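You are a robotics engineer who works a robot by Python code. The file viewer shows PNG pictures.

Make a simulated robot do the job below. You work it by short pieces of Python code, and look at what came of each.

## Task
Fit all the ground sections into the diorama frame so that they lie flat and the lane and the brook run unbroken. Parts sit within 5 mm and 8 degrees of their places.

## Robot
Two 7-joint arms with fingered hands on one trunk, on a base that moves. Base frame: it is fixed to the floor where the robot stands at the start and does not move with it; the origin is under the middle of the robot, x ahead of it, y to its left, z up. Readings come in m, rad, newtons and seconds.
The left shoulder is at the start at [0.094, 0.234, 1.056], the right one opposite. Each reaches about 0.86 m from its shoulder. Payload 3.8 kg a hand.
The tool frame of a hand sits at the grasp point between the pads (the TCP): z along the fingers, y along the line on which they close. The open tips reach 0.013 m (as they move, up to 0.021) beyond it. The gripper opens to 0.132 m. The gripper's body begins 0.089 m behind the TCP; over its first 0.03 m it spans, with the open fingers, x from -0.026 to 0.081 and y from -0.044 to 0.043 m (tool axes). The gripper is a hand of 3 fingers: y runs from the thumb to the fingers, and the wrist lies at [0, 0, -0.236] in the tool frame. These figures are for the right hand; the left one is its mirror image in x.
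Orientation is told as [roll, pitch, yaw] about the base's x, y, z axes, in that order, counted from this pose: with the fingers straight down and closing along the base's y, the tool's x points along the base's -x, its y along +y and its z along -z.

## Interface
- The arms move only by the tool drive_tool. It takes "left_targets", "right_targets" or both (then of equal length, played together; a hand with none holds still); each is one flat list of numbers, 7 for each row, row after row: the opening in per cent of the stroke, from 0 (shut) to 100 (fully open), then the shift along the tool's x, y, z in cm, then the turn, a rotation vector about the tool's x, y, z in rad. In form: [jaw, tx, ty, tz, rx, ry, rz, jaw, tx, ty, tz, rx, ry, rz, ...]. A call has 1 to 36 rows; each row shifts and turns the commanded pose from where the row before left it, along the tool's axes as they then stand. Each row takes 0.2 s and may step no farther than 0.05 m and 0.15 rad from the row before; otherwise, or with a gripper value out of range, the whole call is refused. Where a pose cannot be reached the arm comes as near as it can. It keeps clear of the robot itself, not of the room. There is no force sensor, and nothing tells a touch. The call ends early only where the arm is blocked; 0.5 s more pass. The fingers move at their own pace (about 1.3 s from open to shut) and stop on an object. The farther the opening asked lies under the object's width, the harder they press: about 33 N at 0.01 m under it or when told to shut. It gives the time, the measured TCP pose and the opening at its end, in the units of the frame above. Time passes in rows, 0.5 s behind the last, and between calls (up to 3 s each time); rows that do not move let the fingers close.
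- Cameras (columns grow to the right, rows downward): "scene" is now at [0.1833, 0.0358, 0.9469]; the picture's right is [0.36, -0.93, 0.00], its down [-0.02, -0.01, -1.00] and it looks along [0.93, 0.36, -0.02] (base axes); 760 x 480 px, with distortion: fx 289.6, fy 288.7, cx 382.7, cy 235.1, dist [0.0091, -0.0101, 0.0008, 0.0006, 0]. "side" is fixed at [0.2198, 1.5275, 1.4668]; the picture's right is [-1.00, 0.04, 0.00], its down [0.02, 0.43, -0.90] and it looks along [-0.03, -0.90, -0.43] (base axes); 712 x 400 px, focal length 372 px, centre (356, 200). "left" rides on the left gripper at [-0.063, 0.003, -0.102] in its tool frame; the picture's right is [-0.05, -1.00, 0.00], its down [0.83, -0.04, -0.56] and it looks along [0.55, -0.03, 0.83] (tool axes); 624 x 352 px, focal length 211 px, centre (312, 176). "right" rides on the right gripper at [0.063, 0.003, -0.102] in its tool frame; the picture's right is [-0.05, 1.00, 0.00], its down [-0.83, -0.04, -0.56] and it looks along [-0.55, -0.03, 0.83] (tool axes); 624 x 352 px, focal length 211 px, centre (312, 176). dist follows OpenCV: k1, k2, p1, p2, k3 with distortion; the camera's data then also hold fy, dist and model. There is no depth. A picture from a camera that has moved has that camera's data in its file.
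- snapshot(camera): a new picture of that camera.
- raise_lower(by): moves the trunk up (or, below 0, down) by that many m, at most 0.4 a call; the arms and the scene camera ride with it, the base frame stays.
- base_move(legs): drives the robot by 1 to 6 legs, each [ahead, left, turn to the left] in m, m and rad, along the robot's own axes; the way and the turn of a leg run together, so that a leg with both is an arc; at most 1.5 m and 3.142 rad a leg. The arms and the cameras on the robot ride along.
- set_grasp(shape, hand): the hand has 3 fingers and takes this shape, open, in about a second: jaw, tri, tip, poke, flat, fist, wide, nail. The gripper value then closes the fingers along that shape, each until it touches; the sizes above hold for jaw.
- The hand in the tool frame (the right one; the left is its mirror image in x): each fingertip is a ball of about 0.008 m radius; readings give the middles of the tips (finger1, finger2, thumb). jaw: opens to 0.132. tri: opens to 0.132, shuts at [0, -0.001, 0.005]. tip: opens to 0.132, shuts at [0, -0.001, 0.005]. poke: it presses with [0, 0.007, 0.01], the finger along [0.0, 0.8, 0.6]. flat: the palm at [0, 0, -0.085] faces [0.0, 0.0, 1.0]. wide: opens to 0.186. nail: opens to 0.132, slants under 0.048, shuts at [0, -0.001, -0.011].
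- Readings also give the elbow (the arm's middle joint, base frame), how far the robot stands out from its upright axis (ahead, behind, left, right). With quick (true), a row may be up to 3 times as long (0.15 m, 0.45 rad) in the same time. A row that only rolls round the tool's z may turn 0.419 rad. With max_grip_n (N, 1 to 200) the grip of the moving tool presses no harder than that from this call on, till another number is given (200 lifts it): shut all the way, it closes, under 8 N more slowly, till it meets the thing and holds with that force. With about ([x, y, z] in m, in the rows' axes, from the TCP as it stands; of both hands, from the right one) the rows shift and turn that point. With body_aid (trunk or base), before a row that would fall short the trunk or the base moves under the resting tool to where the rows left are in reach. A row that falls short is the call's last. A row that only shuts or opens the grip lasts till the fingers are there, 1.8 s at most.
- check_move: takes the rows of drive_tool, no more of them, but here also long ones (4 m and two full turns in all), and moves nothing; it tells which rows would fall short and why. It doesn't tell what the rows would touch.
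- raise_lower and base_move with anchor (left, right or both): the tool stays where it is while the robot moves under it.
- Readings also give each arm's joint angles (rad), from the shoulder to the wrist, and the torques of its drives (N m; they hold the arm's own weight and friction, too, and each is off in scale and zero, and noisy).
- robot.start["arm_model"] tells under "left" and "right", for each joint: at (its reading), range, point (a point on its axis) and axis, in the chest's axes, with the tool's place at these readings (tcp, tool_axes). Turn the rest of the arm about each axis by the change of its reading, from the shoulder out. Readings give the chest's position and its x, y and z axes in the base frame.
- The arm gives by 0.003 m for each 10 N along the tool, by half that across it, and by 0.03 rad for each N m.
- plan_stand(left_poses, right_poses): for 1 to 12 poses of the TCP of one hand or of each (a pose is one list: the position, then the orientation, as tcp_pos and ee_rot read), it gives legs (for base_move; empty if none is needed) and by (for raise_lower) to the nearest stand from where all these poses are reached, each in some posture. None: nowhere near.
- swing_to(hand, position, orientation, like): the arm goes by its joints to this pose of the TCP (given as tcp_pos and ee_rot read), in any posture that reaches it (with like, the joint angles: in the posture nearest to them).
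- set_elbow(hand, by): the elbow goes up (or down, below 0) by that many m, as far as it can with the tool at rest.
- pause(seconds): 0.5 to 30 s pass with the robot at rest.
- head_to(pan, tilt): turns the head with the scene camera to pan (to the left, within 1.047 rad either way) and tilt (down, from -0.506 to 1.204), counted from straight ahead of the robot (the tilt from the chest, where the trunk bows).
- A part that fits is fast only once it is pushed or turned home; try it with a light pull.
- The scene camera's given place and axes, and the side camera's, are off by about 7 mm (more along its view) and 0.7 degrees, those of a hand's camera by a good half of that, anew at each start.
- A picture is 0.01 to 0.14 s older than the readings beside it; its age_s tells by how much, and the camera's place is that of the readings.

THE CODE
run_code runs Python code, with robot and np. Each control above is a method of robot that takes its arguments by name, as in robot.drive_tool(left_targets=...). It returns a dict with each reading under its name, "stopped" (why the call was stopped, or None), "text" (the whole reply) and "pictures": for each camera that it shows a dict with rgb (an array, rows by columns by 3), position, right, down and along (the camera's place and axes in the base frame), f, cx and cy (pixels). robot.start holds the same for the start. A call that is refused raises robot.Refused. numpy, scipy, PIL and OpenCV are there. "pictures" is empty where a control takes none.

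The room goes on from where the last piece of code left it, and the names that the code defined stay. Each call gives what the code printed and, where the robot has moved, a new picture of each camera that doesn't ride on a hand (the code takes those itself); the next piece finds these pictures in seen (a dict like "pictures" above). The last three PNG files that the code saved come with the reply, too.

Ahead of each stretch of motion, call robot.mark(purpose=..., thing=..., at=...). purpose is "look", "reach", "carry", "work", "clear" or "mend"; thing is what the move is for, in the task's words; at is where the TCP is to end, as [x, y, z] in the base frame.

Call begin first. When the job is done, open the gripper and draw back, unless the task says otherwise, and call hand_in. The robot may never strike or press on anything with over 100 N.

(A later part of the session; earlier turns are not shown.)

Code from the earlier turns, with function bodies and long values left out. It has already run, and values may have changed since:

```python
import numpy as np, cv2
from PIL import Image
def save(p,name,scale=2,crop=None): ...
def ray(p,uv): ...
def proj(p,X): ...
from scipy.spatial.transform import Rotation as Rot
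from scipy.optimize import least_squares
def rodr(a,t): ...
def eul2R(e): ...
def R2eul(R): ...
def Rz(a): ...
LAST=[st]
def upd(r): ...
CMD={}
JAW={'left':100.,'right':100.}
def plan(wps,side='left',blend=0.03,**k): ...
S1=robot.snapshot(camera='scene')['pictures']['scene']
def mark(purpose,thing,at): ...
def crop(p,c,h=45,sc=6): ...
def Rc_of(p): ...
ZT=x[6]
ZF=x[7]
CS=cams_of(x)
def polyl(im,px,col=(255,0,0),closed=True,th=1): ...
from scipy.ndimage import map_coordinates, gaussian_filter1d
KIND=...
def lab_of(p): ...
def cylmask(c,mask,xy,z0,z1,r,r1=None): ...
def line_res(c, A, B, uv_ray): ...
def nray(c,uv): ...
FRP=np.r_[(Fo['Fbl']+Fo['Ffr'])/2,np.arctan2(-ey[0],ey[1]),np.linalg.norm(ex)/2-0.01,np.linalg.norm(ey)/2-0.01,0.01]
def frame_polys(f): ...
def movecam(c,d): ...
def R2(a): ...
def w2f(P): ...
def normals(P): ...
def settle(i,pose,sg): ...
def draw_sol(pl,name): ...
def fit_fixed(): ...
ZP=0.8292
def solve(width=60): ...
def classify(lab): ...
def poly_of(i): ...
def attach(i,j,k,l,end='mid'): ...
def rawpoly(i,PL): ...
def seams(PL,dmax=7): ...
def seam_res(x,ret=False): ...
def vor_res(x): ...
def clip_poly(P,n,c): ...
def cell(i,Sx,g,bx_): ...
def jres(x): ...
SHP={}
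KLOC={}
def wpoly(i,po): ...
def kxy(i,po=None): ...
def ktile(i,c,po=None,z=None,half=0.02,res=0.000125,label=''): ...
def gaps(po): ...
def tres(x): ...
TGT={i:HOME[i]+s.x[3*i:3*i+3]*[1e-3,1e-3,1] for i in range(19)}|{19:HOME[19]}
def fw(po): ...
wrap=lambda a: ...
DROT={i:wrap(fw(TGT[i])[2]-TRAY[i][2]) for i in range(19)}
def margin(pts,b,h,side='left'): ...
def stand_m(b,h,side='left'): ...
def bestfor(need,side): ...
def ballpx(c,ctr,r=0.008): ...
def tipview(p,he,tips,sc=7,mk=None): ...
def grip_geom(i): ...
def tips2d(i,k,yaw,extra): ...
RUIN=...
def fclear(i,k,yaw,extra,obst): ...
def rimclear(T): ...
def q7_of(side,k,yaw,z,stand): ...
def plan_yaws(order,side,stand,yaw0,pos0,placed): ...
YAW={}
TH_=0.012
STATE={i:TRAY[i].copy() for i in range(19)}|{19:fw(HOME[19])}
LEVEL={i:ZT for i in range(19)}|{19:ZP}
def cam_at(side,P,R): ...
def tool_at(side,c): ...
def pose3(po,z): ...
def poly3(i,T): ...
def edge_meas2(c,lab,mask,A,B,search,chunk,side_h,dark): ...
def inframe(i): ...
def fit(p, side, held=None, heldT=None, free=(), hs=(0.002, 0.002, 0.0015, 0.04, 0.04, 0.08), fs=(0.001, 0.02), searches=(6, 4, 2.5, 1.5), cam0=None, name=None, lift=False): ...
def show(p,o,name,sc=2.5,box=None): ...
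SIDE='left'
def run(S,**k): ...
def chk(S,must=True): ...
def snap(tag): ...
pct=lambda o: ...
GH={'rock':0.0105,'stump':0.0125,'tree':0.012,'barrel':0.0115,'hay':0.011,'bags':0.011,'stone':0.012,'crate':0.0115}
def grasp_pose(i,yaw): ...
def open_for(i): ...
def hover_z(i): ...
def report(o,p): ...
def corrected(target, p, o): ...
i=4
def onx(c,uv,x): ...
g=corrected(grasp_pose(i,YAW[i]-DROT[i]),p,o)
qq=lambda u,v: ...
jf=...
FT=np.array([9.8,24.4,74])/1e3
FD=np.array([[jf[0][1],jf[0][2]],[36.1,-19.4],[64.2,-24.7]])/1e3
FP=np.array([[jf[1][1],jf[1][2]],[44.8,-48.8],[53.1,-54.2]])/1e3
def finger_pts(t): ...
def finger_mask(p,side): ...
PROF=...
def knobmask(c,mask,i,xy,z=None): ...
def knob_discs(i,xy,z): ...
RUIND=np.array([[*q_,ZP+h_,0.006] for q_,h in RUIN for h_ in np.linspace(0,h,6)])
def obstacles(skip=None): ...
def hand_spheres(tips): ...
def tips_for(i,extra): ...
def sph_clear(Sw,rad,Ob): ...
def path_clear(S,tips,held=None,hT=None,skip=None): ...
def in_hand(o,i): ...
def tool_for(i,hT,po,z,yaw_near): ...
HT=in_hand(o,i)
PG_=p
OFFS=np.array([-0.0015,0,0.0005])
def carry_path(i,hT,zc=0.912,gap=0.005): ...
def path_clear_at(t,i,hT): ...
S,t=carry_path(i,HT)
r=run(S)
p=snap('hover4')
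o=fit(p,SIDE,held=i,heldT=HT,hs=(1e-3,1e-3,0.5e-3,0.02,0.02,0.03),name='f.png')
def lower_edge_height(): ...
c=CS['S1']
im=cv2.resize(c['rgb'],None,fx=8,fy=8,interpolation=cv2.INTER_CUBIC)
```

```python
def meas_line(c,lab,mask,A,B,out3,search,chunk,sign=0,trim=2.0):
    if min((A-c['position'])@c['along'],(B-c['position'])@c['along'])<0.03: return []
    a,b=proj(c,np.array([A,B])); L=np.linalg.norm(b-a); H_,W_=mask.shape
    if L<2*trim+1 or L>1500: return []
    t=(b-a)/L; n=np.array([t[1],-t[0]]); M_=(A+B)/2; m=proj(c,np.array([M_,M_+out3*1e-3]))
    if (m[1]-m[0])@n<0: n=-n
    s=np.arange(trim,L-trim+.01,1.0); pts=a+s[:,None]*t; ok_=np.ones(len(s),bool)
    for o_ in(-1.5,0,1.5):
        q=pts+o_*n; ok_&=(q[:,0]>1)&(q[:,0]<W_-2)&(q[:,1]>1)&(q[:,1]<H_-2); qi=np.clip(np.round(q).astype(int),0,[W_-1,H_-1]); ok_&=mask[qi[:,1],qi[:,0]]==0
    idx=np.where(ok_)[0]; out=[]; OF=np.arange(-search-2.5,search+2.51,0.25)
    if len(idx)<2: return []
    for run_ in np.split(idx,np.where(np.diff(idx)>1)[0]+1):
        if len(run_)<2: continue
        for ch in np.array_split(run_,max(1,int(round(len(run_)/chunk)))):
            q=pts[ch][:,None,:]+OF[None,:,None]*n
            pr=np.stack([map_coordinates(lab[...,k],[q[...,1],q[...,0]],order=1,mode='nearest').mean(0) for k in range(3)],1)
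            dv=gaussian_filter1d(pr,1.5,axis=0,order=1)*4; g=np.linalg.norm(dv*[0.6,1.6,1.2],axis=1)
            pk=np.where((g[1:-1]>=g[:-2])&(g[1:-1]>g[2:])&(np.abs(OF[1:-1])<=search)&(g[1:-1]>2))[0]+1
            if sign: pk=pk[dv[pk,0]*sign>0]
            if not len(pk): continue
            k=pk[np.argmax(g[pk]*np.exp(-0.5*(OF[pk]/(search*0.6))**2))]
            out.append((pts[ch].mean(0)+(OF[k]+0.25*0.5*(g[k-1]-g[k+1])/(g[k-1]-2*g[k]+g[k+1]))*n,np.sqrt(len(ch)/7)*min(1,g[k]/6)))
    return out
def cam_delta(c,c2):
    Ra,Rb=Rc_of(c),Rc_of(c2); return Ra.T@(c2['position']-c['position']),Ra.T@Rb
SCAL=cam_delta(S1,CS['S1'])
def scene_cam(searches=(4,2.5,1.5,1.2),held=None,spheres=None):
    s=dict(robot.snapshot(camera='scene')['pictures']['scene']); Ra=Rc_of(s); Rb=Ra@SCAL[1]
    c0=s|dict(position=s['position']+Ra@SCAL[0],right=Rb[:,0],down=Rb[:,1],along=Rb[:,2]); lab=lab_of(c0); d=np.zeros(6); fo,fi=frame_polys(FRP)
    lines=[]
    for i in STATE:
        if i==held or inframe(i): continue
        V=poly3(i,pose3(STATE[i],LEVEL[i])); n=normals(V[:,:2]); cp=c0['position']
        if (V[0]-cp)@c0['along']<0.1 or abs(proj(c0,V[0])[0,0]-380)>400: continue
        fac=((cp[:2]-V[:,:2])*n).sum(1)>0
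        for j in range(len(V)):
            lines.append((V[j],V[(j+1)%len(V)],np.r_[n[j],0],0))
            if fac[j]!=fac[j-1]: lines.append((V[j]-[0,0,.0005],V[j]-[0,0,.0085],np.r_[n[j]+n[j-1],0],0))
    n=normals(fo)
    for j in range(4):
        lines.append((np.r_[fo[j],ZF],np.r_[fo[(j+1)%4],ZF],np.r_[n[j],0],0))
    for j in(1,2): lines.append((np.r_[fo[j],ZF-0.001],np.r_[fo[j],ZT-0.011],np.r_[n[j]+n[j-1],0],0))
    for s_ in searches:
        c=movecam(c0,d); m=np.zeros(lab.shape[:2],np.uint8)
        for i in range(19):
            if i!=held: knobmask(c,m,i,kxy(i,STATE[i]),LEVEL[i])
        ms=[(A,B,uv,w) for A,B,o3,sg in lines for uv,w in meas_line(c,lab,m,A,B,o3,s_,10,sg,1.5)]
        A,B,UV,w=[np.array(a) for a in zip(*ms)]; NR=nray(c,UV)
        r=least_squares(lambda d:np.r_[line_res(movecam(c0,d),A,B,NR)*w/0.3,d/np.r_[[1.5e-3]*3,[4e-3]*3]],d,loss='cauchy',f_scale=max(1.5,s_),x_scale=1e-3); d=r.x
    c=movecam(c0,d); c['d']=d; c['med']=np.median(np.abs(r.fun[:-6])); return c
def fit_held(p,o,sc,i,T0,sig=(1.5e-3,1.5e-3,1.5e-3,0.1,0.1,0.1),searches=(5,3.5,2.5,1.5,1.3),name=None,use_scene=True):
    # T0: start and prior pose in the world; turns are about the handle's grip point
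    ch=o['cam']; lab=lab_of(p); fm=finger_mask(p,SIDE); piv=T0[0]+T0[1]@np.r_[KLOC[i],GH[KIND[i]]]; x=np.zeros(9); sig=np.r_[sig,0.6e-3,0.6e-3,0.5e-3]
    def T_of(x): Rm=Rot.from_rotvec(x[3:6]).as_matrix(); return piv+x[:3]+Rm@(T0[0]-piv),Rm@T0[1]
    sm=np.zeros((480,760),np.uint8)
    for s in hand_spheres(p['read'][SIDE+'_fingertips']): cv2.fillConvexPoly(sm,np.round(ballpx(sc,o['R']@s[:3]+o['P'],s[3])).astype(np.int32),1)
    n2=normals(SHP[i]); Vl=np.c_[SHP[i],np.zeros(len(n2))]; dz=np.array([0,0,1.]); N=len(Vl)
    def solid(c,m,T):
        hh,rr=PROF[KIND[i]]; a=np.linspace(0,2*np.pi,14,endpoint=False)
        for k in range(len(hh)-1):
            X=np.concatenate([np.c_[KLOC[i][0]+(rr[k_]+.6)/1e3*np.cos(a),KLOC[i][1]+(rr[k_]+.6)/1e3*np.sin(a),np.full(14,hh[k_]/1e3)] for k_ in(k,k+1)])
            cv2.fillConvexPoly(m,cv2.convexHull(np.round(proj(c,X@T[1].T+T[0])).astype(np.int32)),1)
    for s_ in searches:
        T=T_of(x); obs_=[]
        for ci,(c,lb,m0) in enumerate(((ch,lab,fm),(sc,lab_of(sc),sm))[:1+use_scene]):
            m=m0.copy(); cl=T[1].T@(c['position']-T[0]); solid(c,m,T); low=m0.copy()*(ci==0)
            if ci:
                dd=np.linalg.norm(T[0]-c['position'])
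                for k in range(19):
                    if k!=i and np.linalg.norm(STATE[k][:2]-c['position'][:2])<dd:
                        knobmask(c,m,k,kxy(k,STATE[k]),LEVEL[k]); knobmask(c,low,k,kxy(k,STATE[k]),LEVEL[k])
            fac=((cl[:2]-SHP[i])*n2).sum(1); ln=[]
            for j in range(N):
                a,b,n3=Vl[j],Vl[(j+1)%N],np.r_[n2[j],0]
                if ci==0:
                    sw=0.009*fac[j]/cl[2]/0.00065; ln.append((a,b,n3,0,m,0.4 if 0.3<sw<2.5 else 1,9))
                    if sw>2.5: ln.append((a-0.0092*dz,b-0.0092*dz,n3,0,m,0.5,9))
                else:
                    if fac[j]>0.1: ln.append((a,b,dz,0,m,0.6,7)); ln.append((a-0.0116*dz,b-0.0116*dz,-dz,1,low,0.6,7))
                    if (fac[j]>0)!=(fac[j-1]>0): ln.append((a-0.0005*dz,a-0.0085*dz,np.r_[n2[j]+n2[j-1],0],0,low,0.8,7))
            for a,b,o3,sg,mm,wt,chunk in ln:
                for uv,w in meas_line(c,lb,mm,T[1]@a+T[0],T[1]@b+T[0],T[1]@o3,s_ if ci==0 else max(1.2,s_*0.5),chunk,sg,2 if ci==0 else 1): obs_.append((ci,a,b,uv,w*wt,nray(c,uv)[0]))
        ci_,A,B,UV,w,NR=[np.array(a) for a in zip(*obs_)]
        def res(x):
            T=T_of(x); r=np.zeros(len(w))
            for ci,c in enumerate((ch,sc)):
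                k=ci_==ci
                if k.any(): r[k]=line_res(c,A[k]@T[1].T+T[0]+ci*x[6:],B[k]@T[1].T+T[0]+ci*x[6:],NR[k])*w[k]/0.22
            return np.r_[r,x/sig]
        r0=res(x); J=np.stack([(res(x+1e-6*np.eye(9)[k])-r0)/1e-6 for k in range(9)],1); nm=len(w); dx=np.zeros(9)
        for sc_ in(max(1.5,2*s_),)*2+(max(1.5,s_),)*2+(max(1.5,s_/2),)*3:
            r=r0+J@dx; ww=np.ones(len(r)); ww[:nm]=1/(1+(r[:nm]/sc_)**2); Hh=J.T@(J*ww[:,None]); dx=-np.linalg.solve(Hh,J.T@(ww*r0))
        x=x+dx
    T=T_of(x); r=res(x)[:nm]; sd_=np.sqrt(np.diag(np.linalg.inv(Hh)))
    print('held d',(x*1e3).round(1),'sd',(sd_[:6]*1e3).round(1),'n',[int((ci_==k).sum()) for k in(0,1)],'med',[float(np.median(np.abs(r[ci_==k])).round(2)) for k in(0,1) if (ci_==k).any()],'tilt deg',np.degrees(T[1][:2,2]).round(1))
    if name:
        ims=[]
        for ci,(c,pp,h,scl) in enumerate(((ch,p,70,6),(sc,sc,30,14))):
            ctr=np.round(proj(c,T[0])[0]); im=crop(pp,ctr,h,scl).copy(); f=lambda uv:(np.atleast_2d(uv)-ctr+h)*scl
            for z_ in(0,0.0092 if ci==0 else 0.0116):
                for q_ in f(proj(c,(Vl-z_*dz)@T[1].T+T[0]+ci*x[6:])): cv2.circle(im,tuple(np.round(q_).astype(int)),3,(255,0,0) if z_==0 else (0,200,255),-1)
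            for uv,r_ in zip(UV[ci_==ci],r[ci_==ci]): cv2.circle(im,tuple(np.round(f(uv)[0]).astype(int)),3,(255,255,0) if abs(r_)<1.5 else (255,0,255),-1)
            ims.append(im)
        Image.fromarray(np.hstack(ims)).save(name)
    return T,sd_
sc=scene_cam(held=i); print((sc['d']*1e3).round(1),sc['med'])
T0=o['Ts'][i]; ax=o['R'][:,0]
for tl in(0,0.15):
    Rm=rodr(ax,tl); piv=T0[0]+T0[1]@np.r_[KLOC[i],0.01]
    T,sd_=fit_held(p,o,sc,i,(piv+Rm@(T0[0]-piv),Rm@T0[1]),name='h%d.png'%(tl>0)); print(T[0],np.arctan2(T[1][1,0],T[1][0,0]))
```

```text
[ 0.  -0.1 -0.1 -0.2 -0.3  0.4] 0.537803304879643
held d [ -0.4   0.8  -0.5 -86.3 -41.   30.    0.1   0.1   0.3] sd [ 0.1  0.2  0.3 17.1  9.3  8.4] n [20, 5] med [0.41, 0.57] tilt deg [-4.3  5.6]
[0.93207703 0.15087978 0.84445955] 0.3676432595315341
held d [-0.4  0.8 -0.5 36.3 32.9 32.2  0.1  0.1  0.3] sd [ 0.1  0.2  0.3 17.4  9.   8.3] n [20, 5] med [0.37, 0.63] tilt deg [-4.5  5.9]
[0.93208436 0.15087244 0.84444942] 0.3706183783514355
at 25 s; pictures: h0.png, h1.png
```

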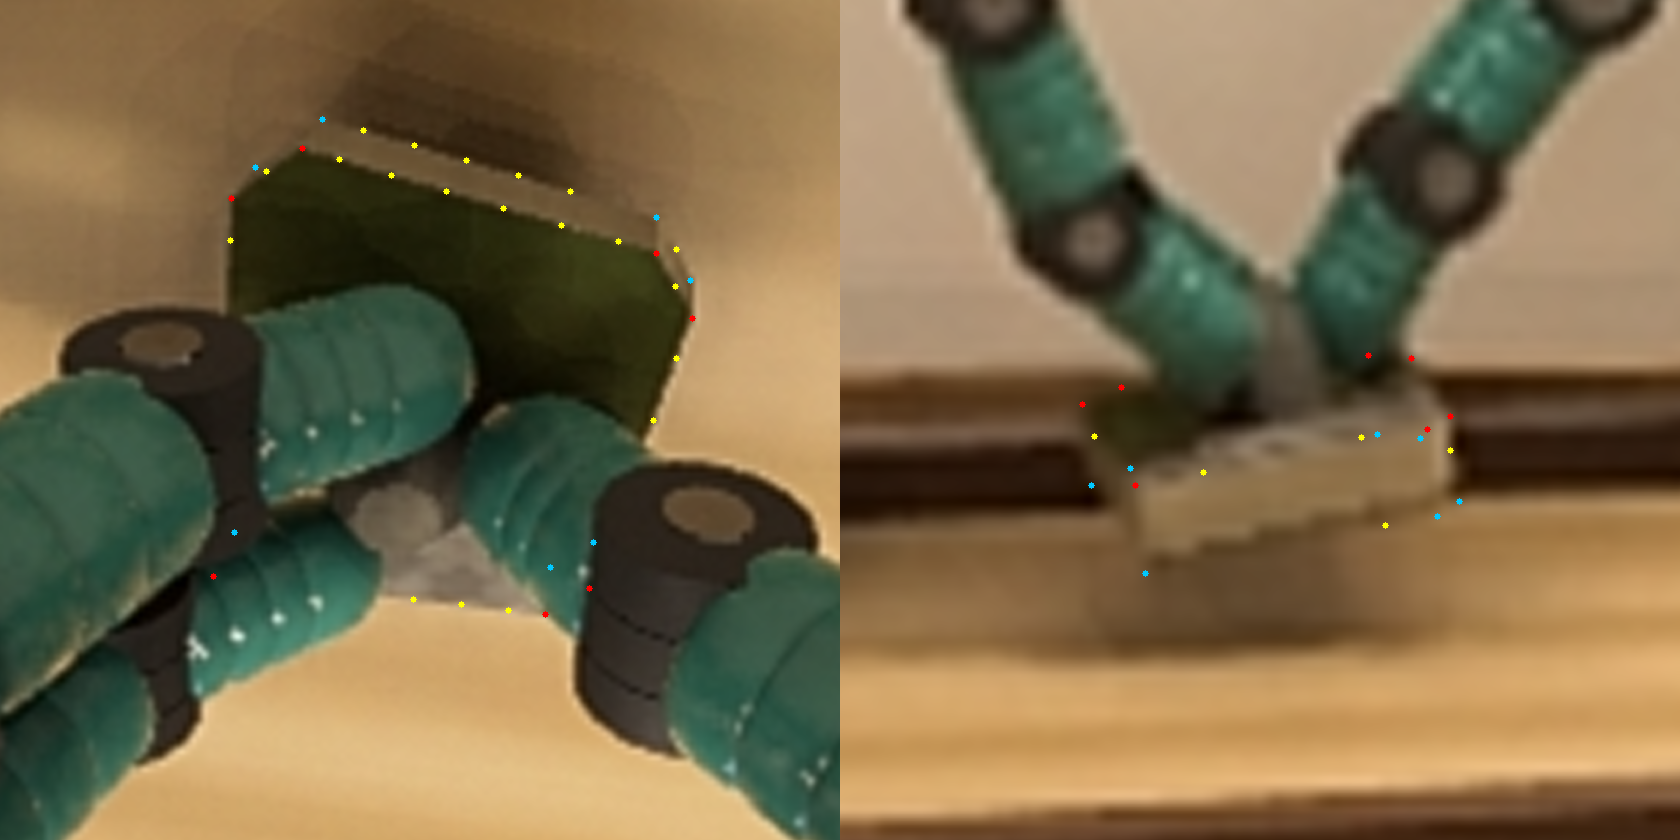

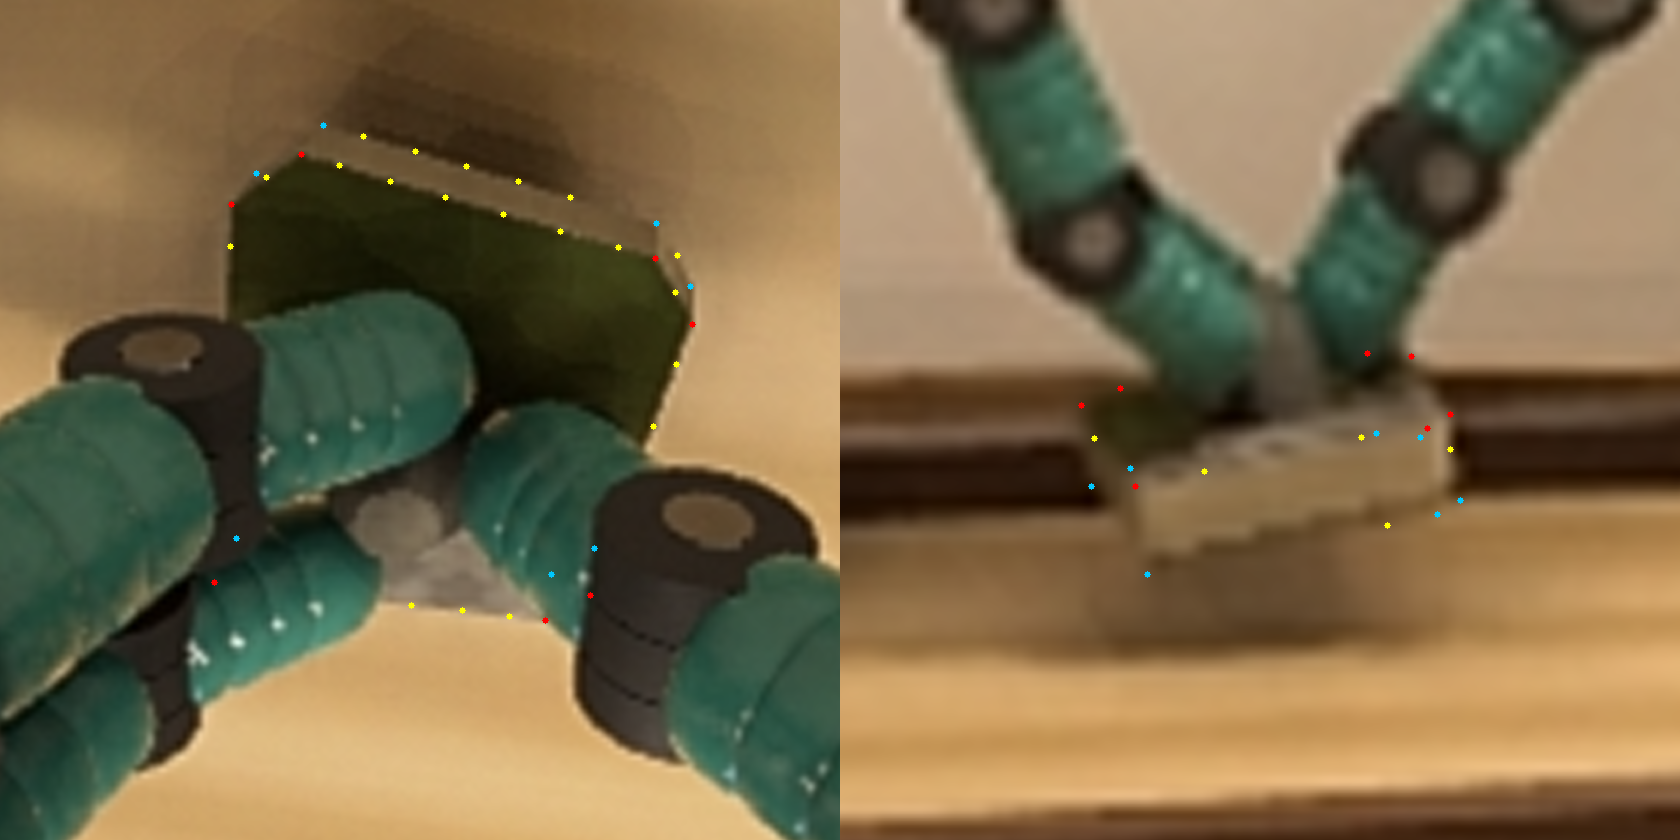

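```python
def to_hand(o,T): return o['R'].T@(T[0]-o['P']),o['R'].T@T[1]
def place_err(i,T,po=None):
    po=fw(TGT[i]) if po is None else po; mid=T[0]-0.005*T[1][:,2]
    return 'err mm %s yaw %.1f deg z %.1f tilt %s'%(((mid[:2]-po[:2])@R2(FRP[2])*1e3).round(2),np.degrees(wrap(np.arctan2(T[1][1,0],T[1][0,0])-po[2])),(T[0][2]-ZP)*1e3,np.degrees(T[1][:2,2]).round(1))
HT=to_hand(o,T); t=corrected(tool_for(i,HT,fw(TGT[i]),ZP-0.0002,CMD[SIDE][5]),p,o); t1=t.copy(); t1[2]+=0.0135
S=plan([np.r_[t1,0],np.r_[t,0]],blend=0.002,vmax=0.006,wmax=0.07,v0=0.7,v1=0.5); print(len(S),t.round(4)); chk(S)
mark('carry','ground section',t); r=run(S); print(r['left_fingertips'])
p=snap('down4'); o=fit(p,SIDE,held=i,heldT=HT,hs=(1e-3,1e-3,0.5e-3,0.02,0.02,0.03)); report(o,p)
sc=scene_cam(held=i); T,sd_=fit_held(p,o,sc,i,o['Ts'][i],name='h.png'); print(place_err(i,T))
```

```text
5 [0.9392 0.15   0.8459 0.1312 0.0181 0.5697]
t 26.2 stopped None tcp [0.939, 0.1494, 0.8455] [0.131, 0.018, 0.572] err mm [-0.2 -0.6 -0.4] rot [-0.    -0.     0.002] open 0.0067 q [1.864, 1.134, -1.196, 1.08, -1.566, 1.747, -0.264]
[[-0.0118, 0.0061, 0.004], [0.0116, 0.0126, 0.0036], [0.0007, -0.0098, 0.0027]]
fit med 0.34 vision-read [-1.1  0.5  0.2] vision-cmd [-1.2  0.3 -0.2] [1. 1. 1.] {5: (4, 1.28), 13: (16, 2.71), 14: (8, 0.38), 15: (5, 0.16), 16: (9, 0.85), 19: (23, 0.62), 4: (14, 0.19), 'fo': (56, 0.29), 'fi': (60, 0.22)}
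held d [ 0.   0.   0.1  1.8 -1.3 -1.2 -0.1  0.2 -0.2] sd [ 0.1  0.2  0.2 15.7 10.7  8.8] n [19, 8] med [0.14, 0.19] tilt deg [ 0.2 -0.2]
err mm [0.89 0.47] yaw 0.3 deg z 0.4 tilt [ 0.2 -0.2]
at 26 s; pictures: scene, side, h.png
```

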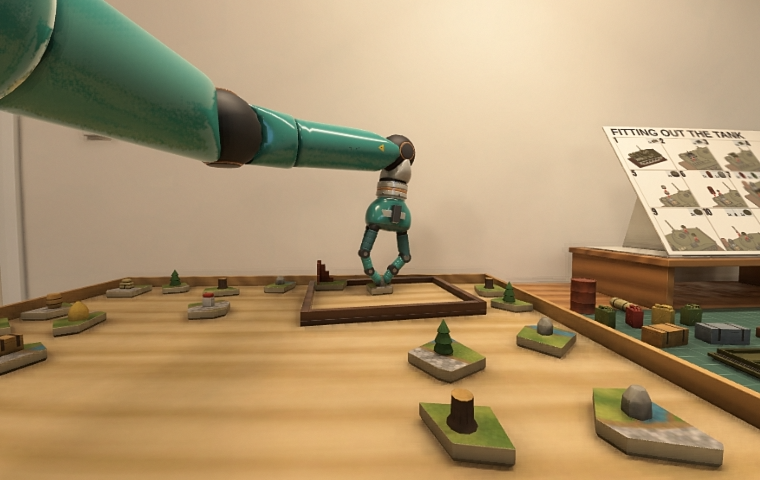

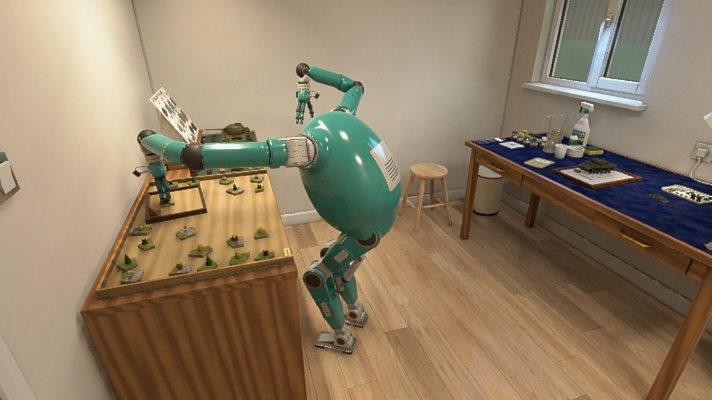

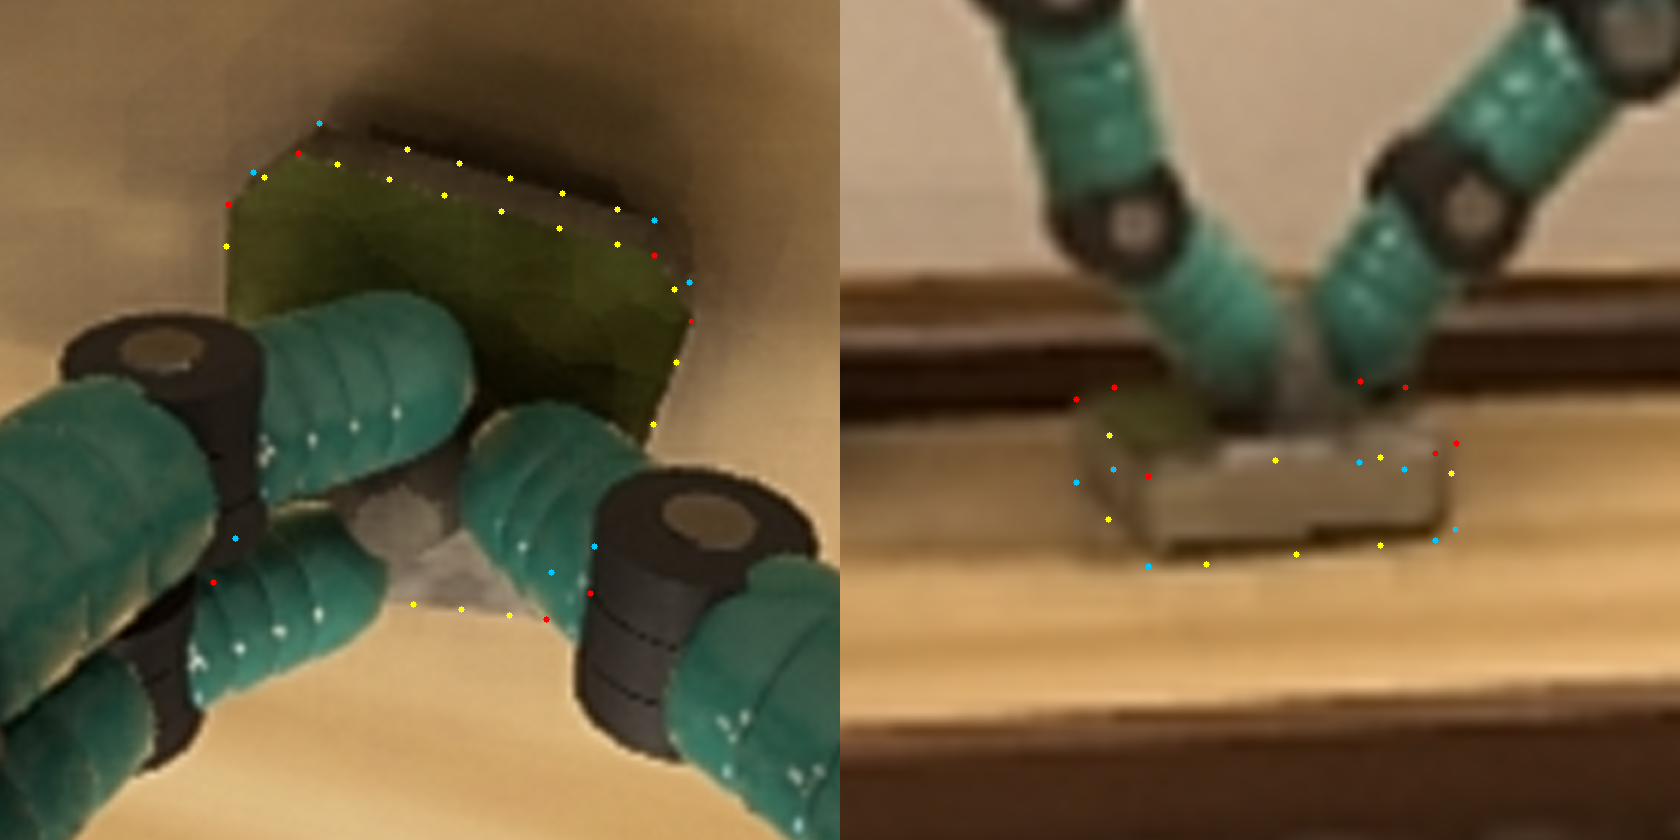

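```python
HT=to_hand(o,T); mid=T[0]-0.005*T[1][:,2]; t=CMD[SIDE].copy(); t[:2]+=fw(TGT[i])[:2]-mid[:2]; t[2]-=0.0003
r=run(np.array([np.r_[t,0]])); print(r['left_fingertips'])
p=snap('down4b'); o=fit(p,SIDE,held=i,heldT=HT,hs=(1e-3,1e-3,0.5e-3,0.02,0.02,0.03)); report(o,p); print(place_err(i,o['Ts'][i]))
mark('clear','ground section',t+[0,0,0.05,0,0,0])
r=run(np.array([np.r_[t,pct(0.02)]])); print(r['left_fingertips'])
STATE[i]=fw(TGT[i]); LEVEL[i]=ZP
p=snap('rel4'); o=fit(p,SIDE,free=[i],name='f.png'); report(o,p); print(place_err(i,o['Ts'][i]),(o['sd'][12:]*1e3).round(2))
```

```text
t 26.7 stopped None tcp [0.9377, 0.1485, 0.8468] [0.131, 0.018, 0.57] err mm [-0.8 -0.7  1.2] rot [-0. -0.  0.] open 0.0067 q [1.864, 1.134, -1.196, 1.086, -1.564, 1.747, -0.258]
[[-0.0118, 0.0061, 0.004], [0.0116, 0.0126, 0.0036], [0.0007, -0.0098, 0.0027]]
fit med 0.39 vision-read [-0.3  1.  -0.1] vision-cmd [-1.7 -0.2  0.4] [1. 0. 1.] {5: (4, 0.78), 13: (16, 2.7), 14: (8, 0.27), 15: (5, 0.63), 16: (9, 1.06), 19: (22, 0.76), 4: (14, 0.46), 'fo': (54, 0.32), 'fi': (60, 0.26)}
err mm [-0.88 -0.44] yaw 0.1 deg z 0.5 tilt [ 0.7 -0. ]
t 27.9 stopped None tcp [0.9377, 0.1484, 0.8468] [0.131, 0.018, 0.57] err mm [-0.8 -0.8  1.2] rot [-0. -0.  0.] open 0.02 q [1.864, 1.134, -1.196, 1.086, -1.564, 1.747, -0.258]
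[[-0.0115, 0.0176, 0.0052], [0.0114, 0.0185, 0.005], [0.0001, -0.0194, 0.0035]]
fit med 0.35 vision-read [-0.4  1.  -0.1] vision-cmd [-1.7 -0.3  0.4] [0. 1. 1.] {4: (15, 0.27), 5: (3, 0.67), 13: (16, 2.8), 14: (7, 0.39), 15: (5, 0.48), 16: (9, 0.88), 19: (21, 0.74), 'fo': (53, 0.29), 'fi': (55, 0.25)}
err mm [-0.85 -0.35] yaw -0.3 deg z 0.0 tilt [0. 0.] [0.06 0.1  4.67]
at 28 s; pictures: scene, side, f.png
```

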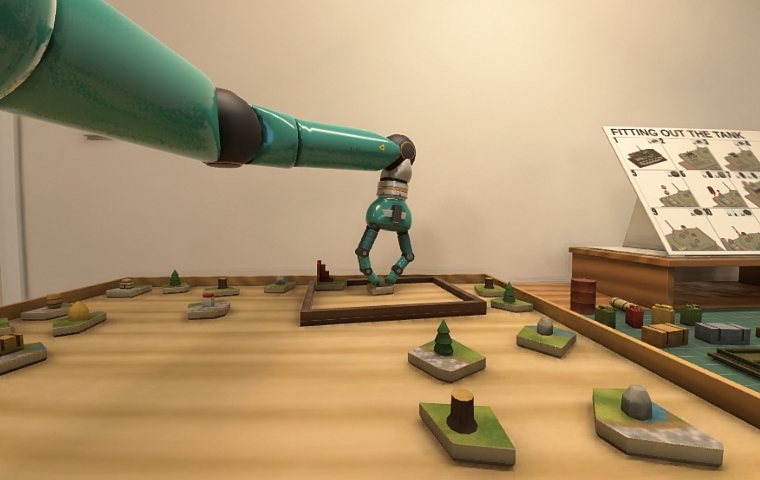

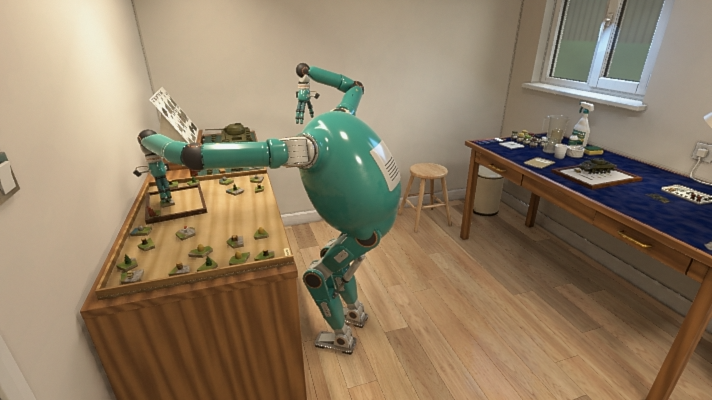

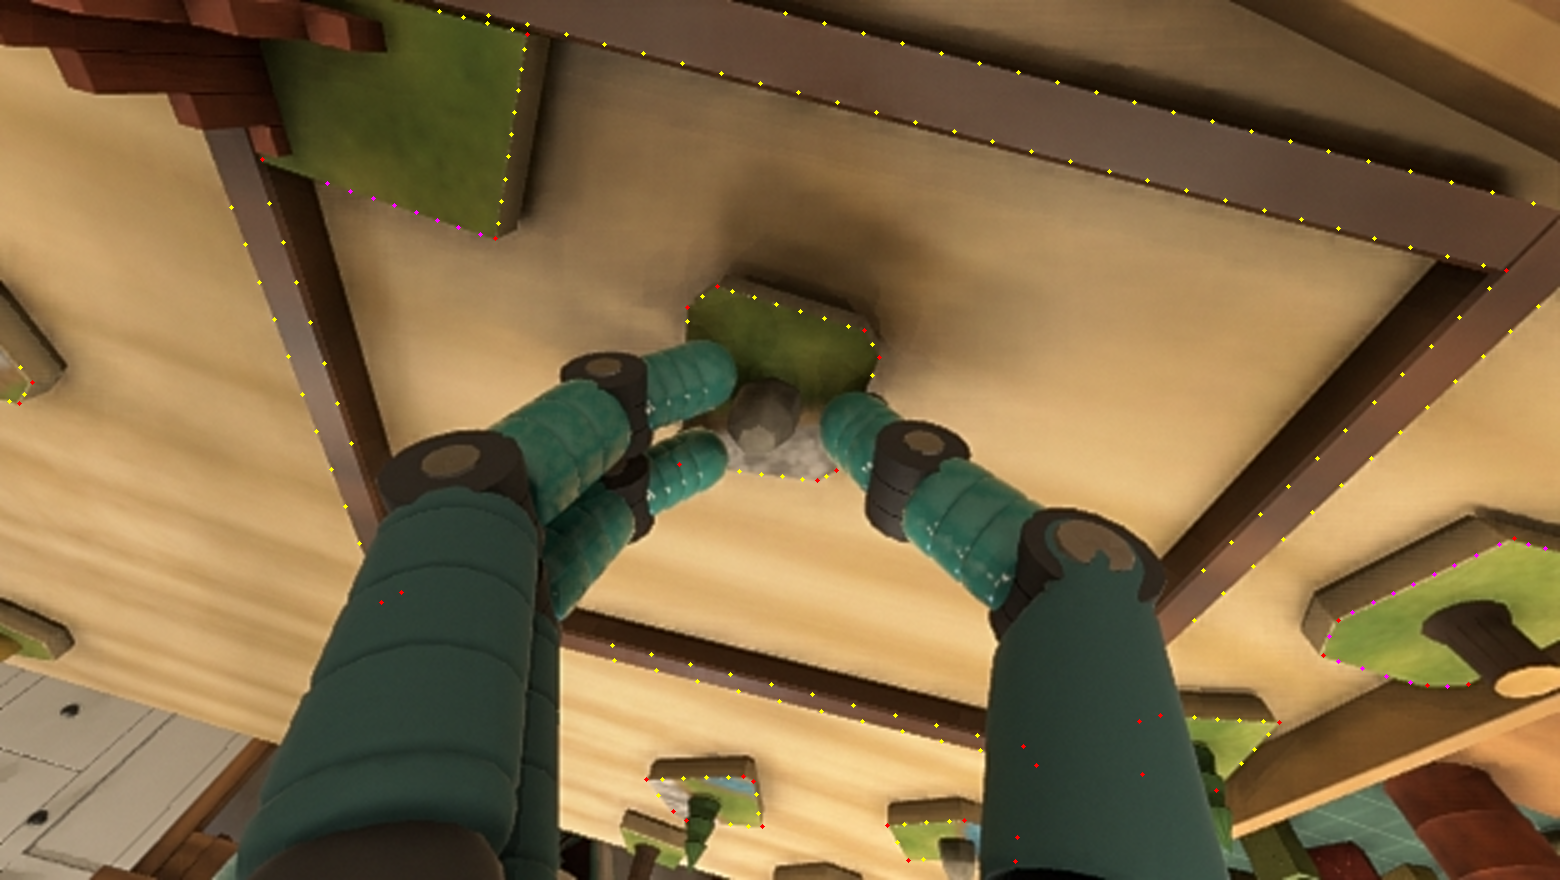

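```python
import inspect
o=fit(p,SIDE,free=[4,19,13,14]); 
for k,j in enumerate(o['free']): print(j,(o['x'][12+3*k:15+3*k]*1e3).round(2)); STATE[j]=STATE[j]+o['x'][12+3*k:15+3*k]
def commit(o):
    for k,j in enumerate(o['free']): STATE[j]=STATE[j]+o['x'][12+o['nf']*k:15+o['nf']*k]
def w2fp(po): return np.r_[w2f(po[:2]),wrap(po[2]-FRP[2])]
TGT0={k:v.copy() for k,v in TGT.items()}
def retarget():
    fixed={k:w2fp(STATE[k]) for k in STATE if inframe(k)}; rest=[k for k in range(19) if k not in fixed]
    mk=lambda x:{k:TGT0[k]+x[3*n:3*n+3]*[1e-3,1e-3,1] for n,k in enumerate(rest)}|fixed
    if rest:
        s=least_squares(lambda x:np.r_[np.exp(-gaps(mk(x))[0].ravel()*1.5),x*np.tile([.05,.05,4],len(rest))],np.zeros(3*len(rest)),x_scale=np.tile([1,1,.03],len(rest)),max_nfev=8); po=mk(s.x)
    else: po=fixed
    TGT.update(po); g,info=gaps(po); k=np.argsort(g.min(1))[:4]; print('tightest seams',[(info[a],g[a].round(1).tolist()) for a in k])
def reach_path(i,release=None,zc=0.895):
    g=grasp_pose(i,YAW[i]-DROT[i]); hv=g.copy(); hv[2]=hover_z(i); hv[:3]-=OFFS; j0=JAW[SIDE]; j1=open_for(i); a=CMD[SIDE].copy()
    while True:
        a[2]=zc; a[3:5]=CMD[SIDE][3:5]*0.7; b=hv.copy(); b[2]=zc; zs,x0=CMD[SIDE][2],a[:2].copy()
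        vz=lambda D:0.02+0.6*(np.abs(D[:,2]-zs)+np.linalg.norm(D[:,:2]-x0,axis=1))
        S=plan([np.r_[a,j0],np.r_[b,j1],np.r_[hv,j1]],side=SIDE,blend=[0.028,0.03],vz=vz,v0=0.6,acc=0.5)
        k=int(np.argmax(S[:,2]>zc-0.004)); S[:k+1,6]=j0; S[k+1:,6]=j1
        cf,_=path_clear(S,LAST[0][SIDE+'_fingertips'],skip=release)
        if cf>0.004 or zc>0.915: break
        zc+=0.006
    print('reach rows',len(S),'z',round(zc,3),'clear',round(cf*1e3,1)); return S,g
retarget()
i=2; S,g=reach_path(i,release=4); chk(S); mark('reach','ground section',g); r=run(S); print(r['left_fingertips'])
pa=snap('pick2a'); pb=snap('pick2b'); pc=snap('pick2c')
for p in(pa,pb,pc): o=fit(p,SIDE,free=[i]); report(o,p); print(p['age_s'])
show(p,o,'f.png'); commit(o)
Image.fromarray(ktile(i,o['cam']|{'rgb':p['rgb']},STATE[i])).save('k.png')
```

```text
4 [-0.68 -0.63 -4.2 ]
19 [-0.41 -0.02  5.49]
13 [-1.    0.45 -9.53]
14 [ 0.   -0.07 -3.19]
tightest seams [((4, 16), [0.7, 0.5]), ((0, 16), [0.6, 0.7]), ((0, -2), [0.6, 0.6]), ((7, 17), [0.6, 0.7])]
reach rows 13 z 0.895 clear 10.0
t 30.9 stopped None tcp [0.8771, 0.5643, 0.8757] [-0.005, 0.003, 0.101] err mm [-1.3  0.4  0.9] rot [-0.005  0.002  0.002] open 0.0284 q [1.443, 1.841, -1.183, 0.89, -1.21, 1.525, -1.653]
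[[-0.0116, 0.0221, 0.005], [0.012, 0.0214, 0.0049], [0.0005, -0.023, 0.0039]]
fit med 0.31 vision-read [-0.1 -0.7  0. ] vision-cmd [-1.4 -0.8  0.3] [-3.  5.  2.] {0: (20, 0.17), 1: (19, 0.21), 2: (19, 0.31), 3: (4, 0.09), 6: (9, 0.54), 7: (7, 0.37), 8: (9, 0.9), 'fo': (7, 0.79), 'fi': (5, 0.23)}
0.025
fit med 0.32 vision-read [-0.1 -0.7 -0. ] vision-cmd [-1.3 -0.9  0.3] [-3.  5.  2.] {0: (20, 0.22), 1: (19, 0.29), 2: (19, 0.35), 3: (4, 0.14), 6: (9, 0.42), 7: (7, 0.36), 8: (9, 1.0), 'fo': (7, 0.81), 'fi': (5, 0.22)}
0.025
fit med 0.31 vision-read [-0.1 -0.7 -0. ] vision-cmd [-1.4 -0.9  0.3] [-3.  6.  2.] {0: (20, 0.23), 1: (19, 0.32), 2: (19, 0.31), 3: (4, 0.21), 6: (9, 0.49), 7: (7, 0.31), 8: (9, 0.85), 'fo': (7, 0.5), 'fi': (5, 0.24)}
0.025
at 31 s; pictures: scene, side, f.png, k.png
```

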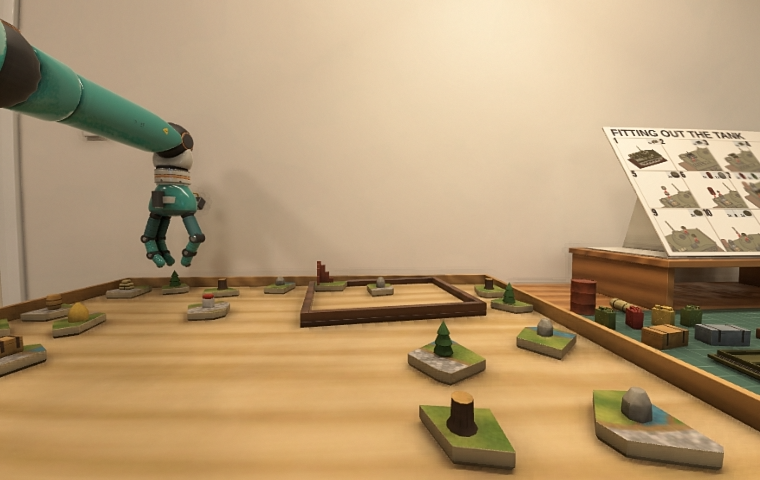

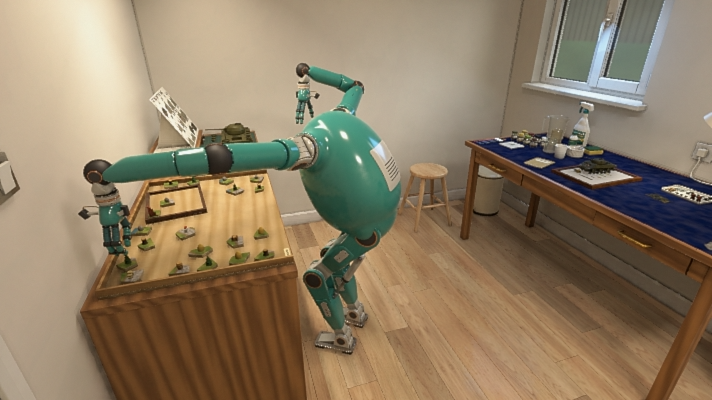

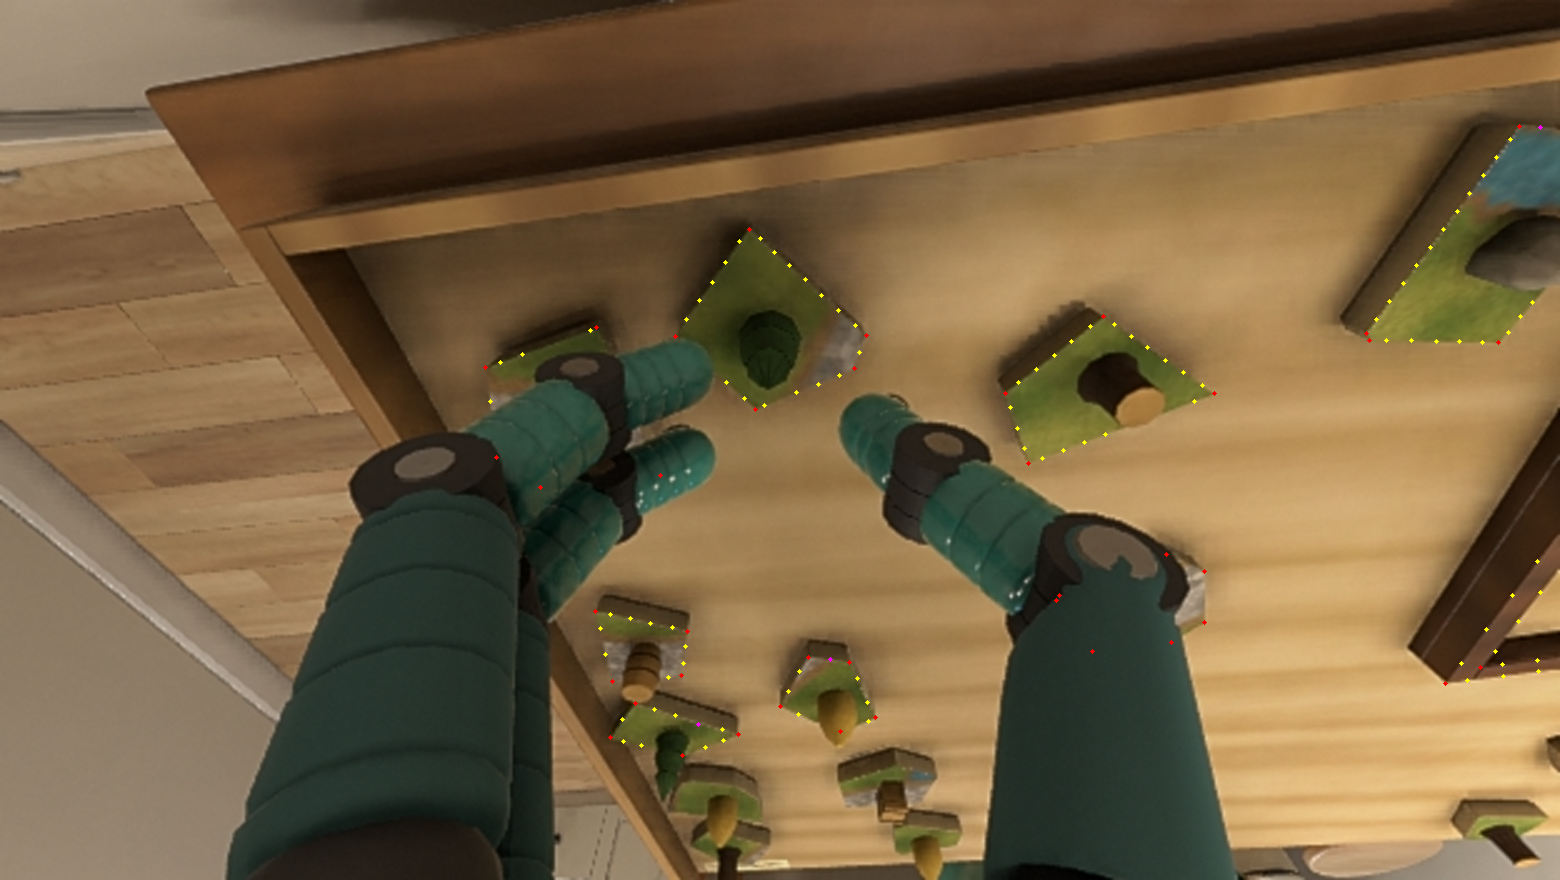

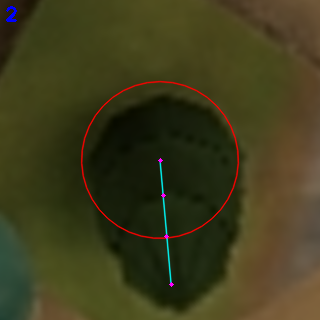

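```python
def grip(i,p,o,force=5,wait=2):
    g=corrected(grasp_pose(i,YAW[i]-DROT[i]),p,o)
    S=plan([np.r_[g,JAW[SIDE]]],side=SIDE,vmax=0.016,v0=0.6,v1=0.4,acc=0.5); S=np.r_[S,[np.r_[g,0]]*(1+wait)]
    r=run(S,max_grip_n=force); print(r[SIDE+'_fingertips'])
    p=snap('grip%d'%i); o=fit(p,SIDE,free=[i],fs=(2e-3,0.08),name='f.png'); report(o,p); HT=in_hand(o,i)
    print('moved',(o['x'][12:]*1000).round(1),'handle in tool',((HT[0]+HT[1]@np.r_[KLOC[i],0])*1000).round(1)); return p,o,HT
p,o,HT=grip(i,p,o,5,1)
r=upd(robot.pause(seconds=0.5)); print(r['left_fingertips'],r['left_opening'])
p=snap('grip2b'); o=fit(p,SIDE,free=[i],fs=(2e-3,0.08)); HT=in_hand(o,i); print((o['x'][12:]*1000).round(1))
sc=scene_cam(held=i); T,sd_=fit_held(p,o,sc,i,o['Ts'][i],name='h.png')
```

```text
t 33.4 stopped None tcp [0.8757, 0.5643, 0.8374] [0.0, -0.007, 0.102] err mm [-2.5 -0.3 -0.1] rot [-0.002 -0.001  0.005] open 0.0081 q [1.356, 1.836, -1.22, 0.934, -1.14, 1.401, -1.649]
[[-0.012, 0.0108, 0.0051], [0.012, 0.0119, 0.0044], [-0.0006, -0.0127, 0.0032]]
fit med 0.42 vision-read [ 1.4 -0.6 -0.1] vision-cmd [-1.2 -1.  -0. ] [-0.  0.  6.] {0: (5, 0.15), 1: (17, 0.23), 2: (13, 0.52), 3: (2, 0.42), 5: (10, 0.37), 6: (6, 0.75), 7: (9, 0.4), 8: (9, 0.86)}
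moved [-0.5  0.6  9.9] handle in tool [ 0.7  2.9 16.2]
[[-0.012, 0.0108, 0.0051], [0.012, 0.0119, 0.0044], [-0.0006, -0.0127, 0.0032]] 0.0078
[-0.4  0.5  9.6]
held d [  0.    0.2  -0.4 -24.1  16.6   7.4   0.   -0.    0. ] sd [ 0.2  0.3  0.8 25.  16.5  7.4] n [15, 9] med [0.52, 0.24] tilt deg [0.9 1.4]
at 34 s; pictures: scene, side, f.png, h.png
```

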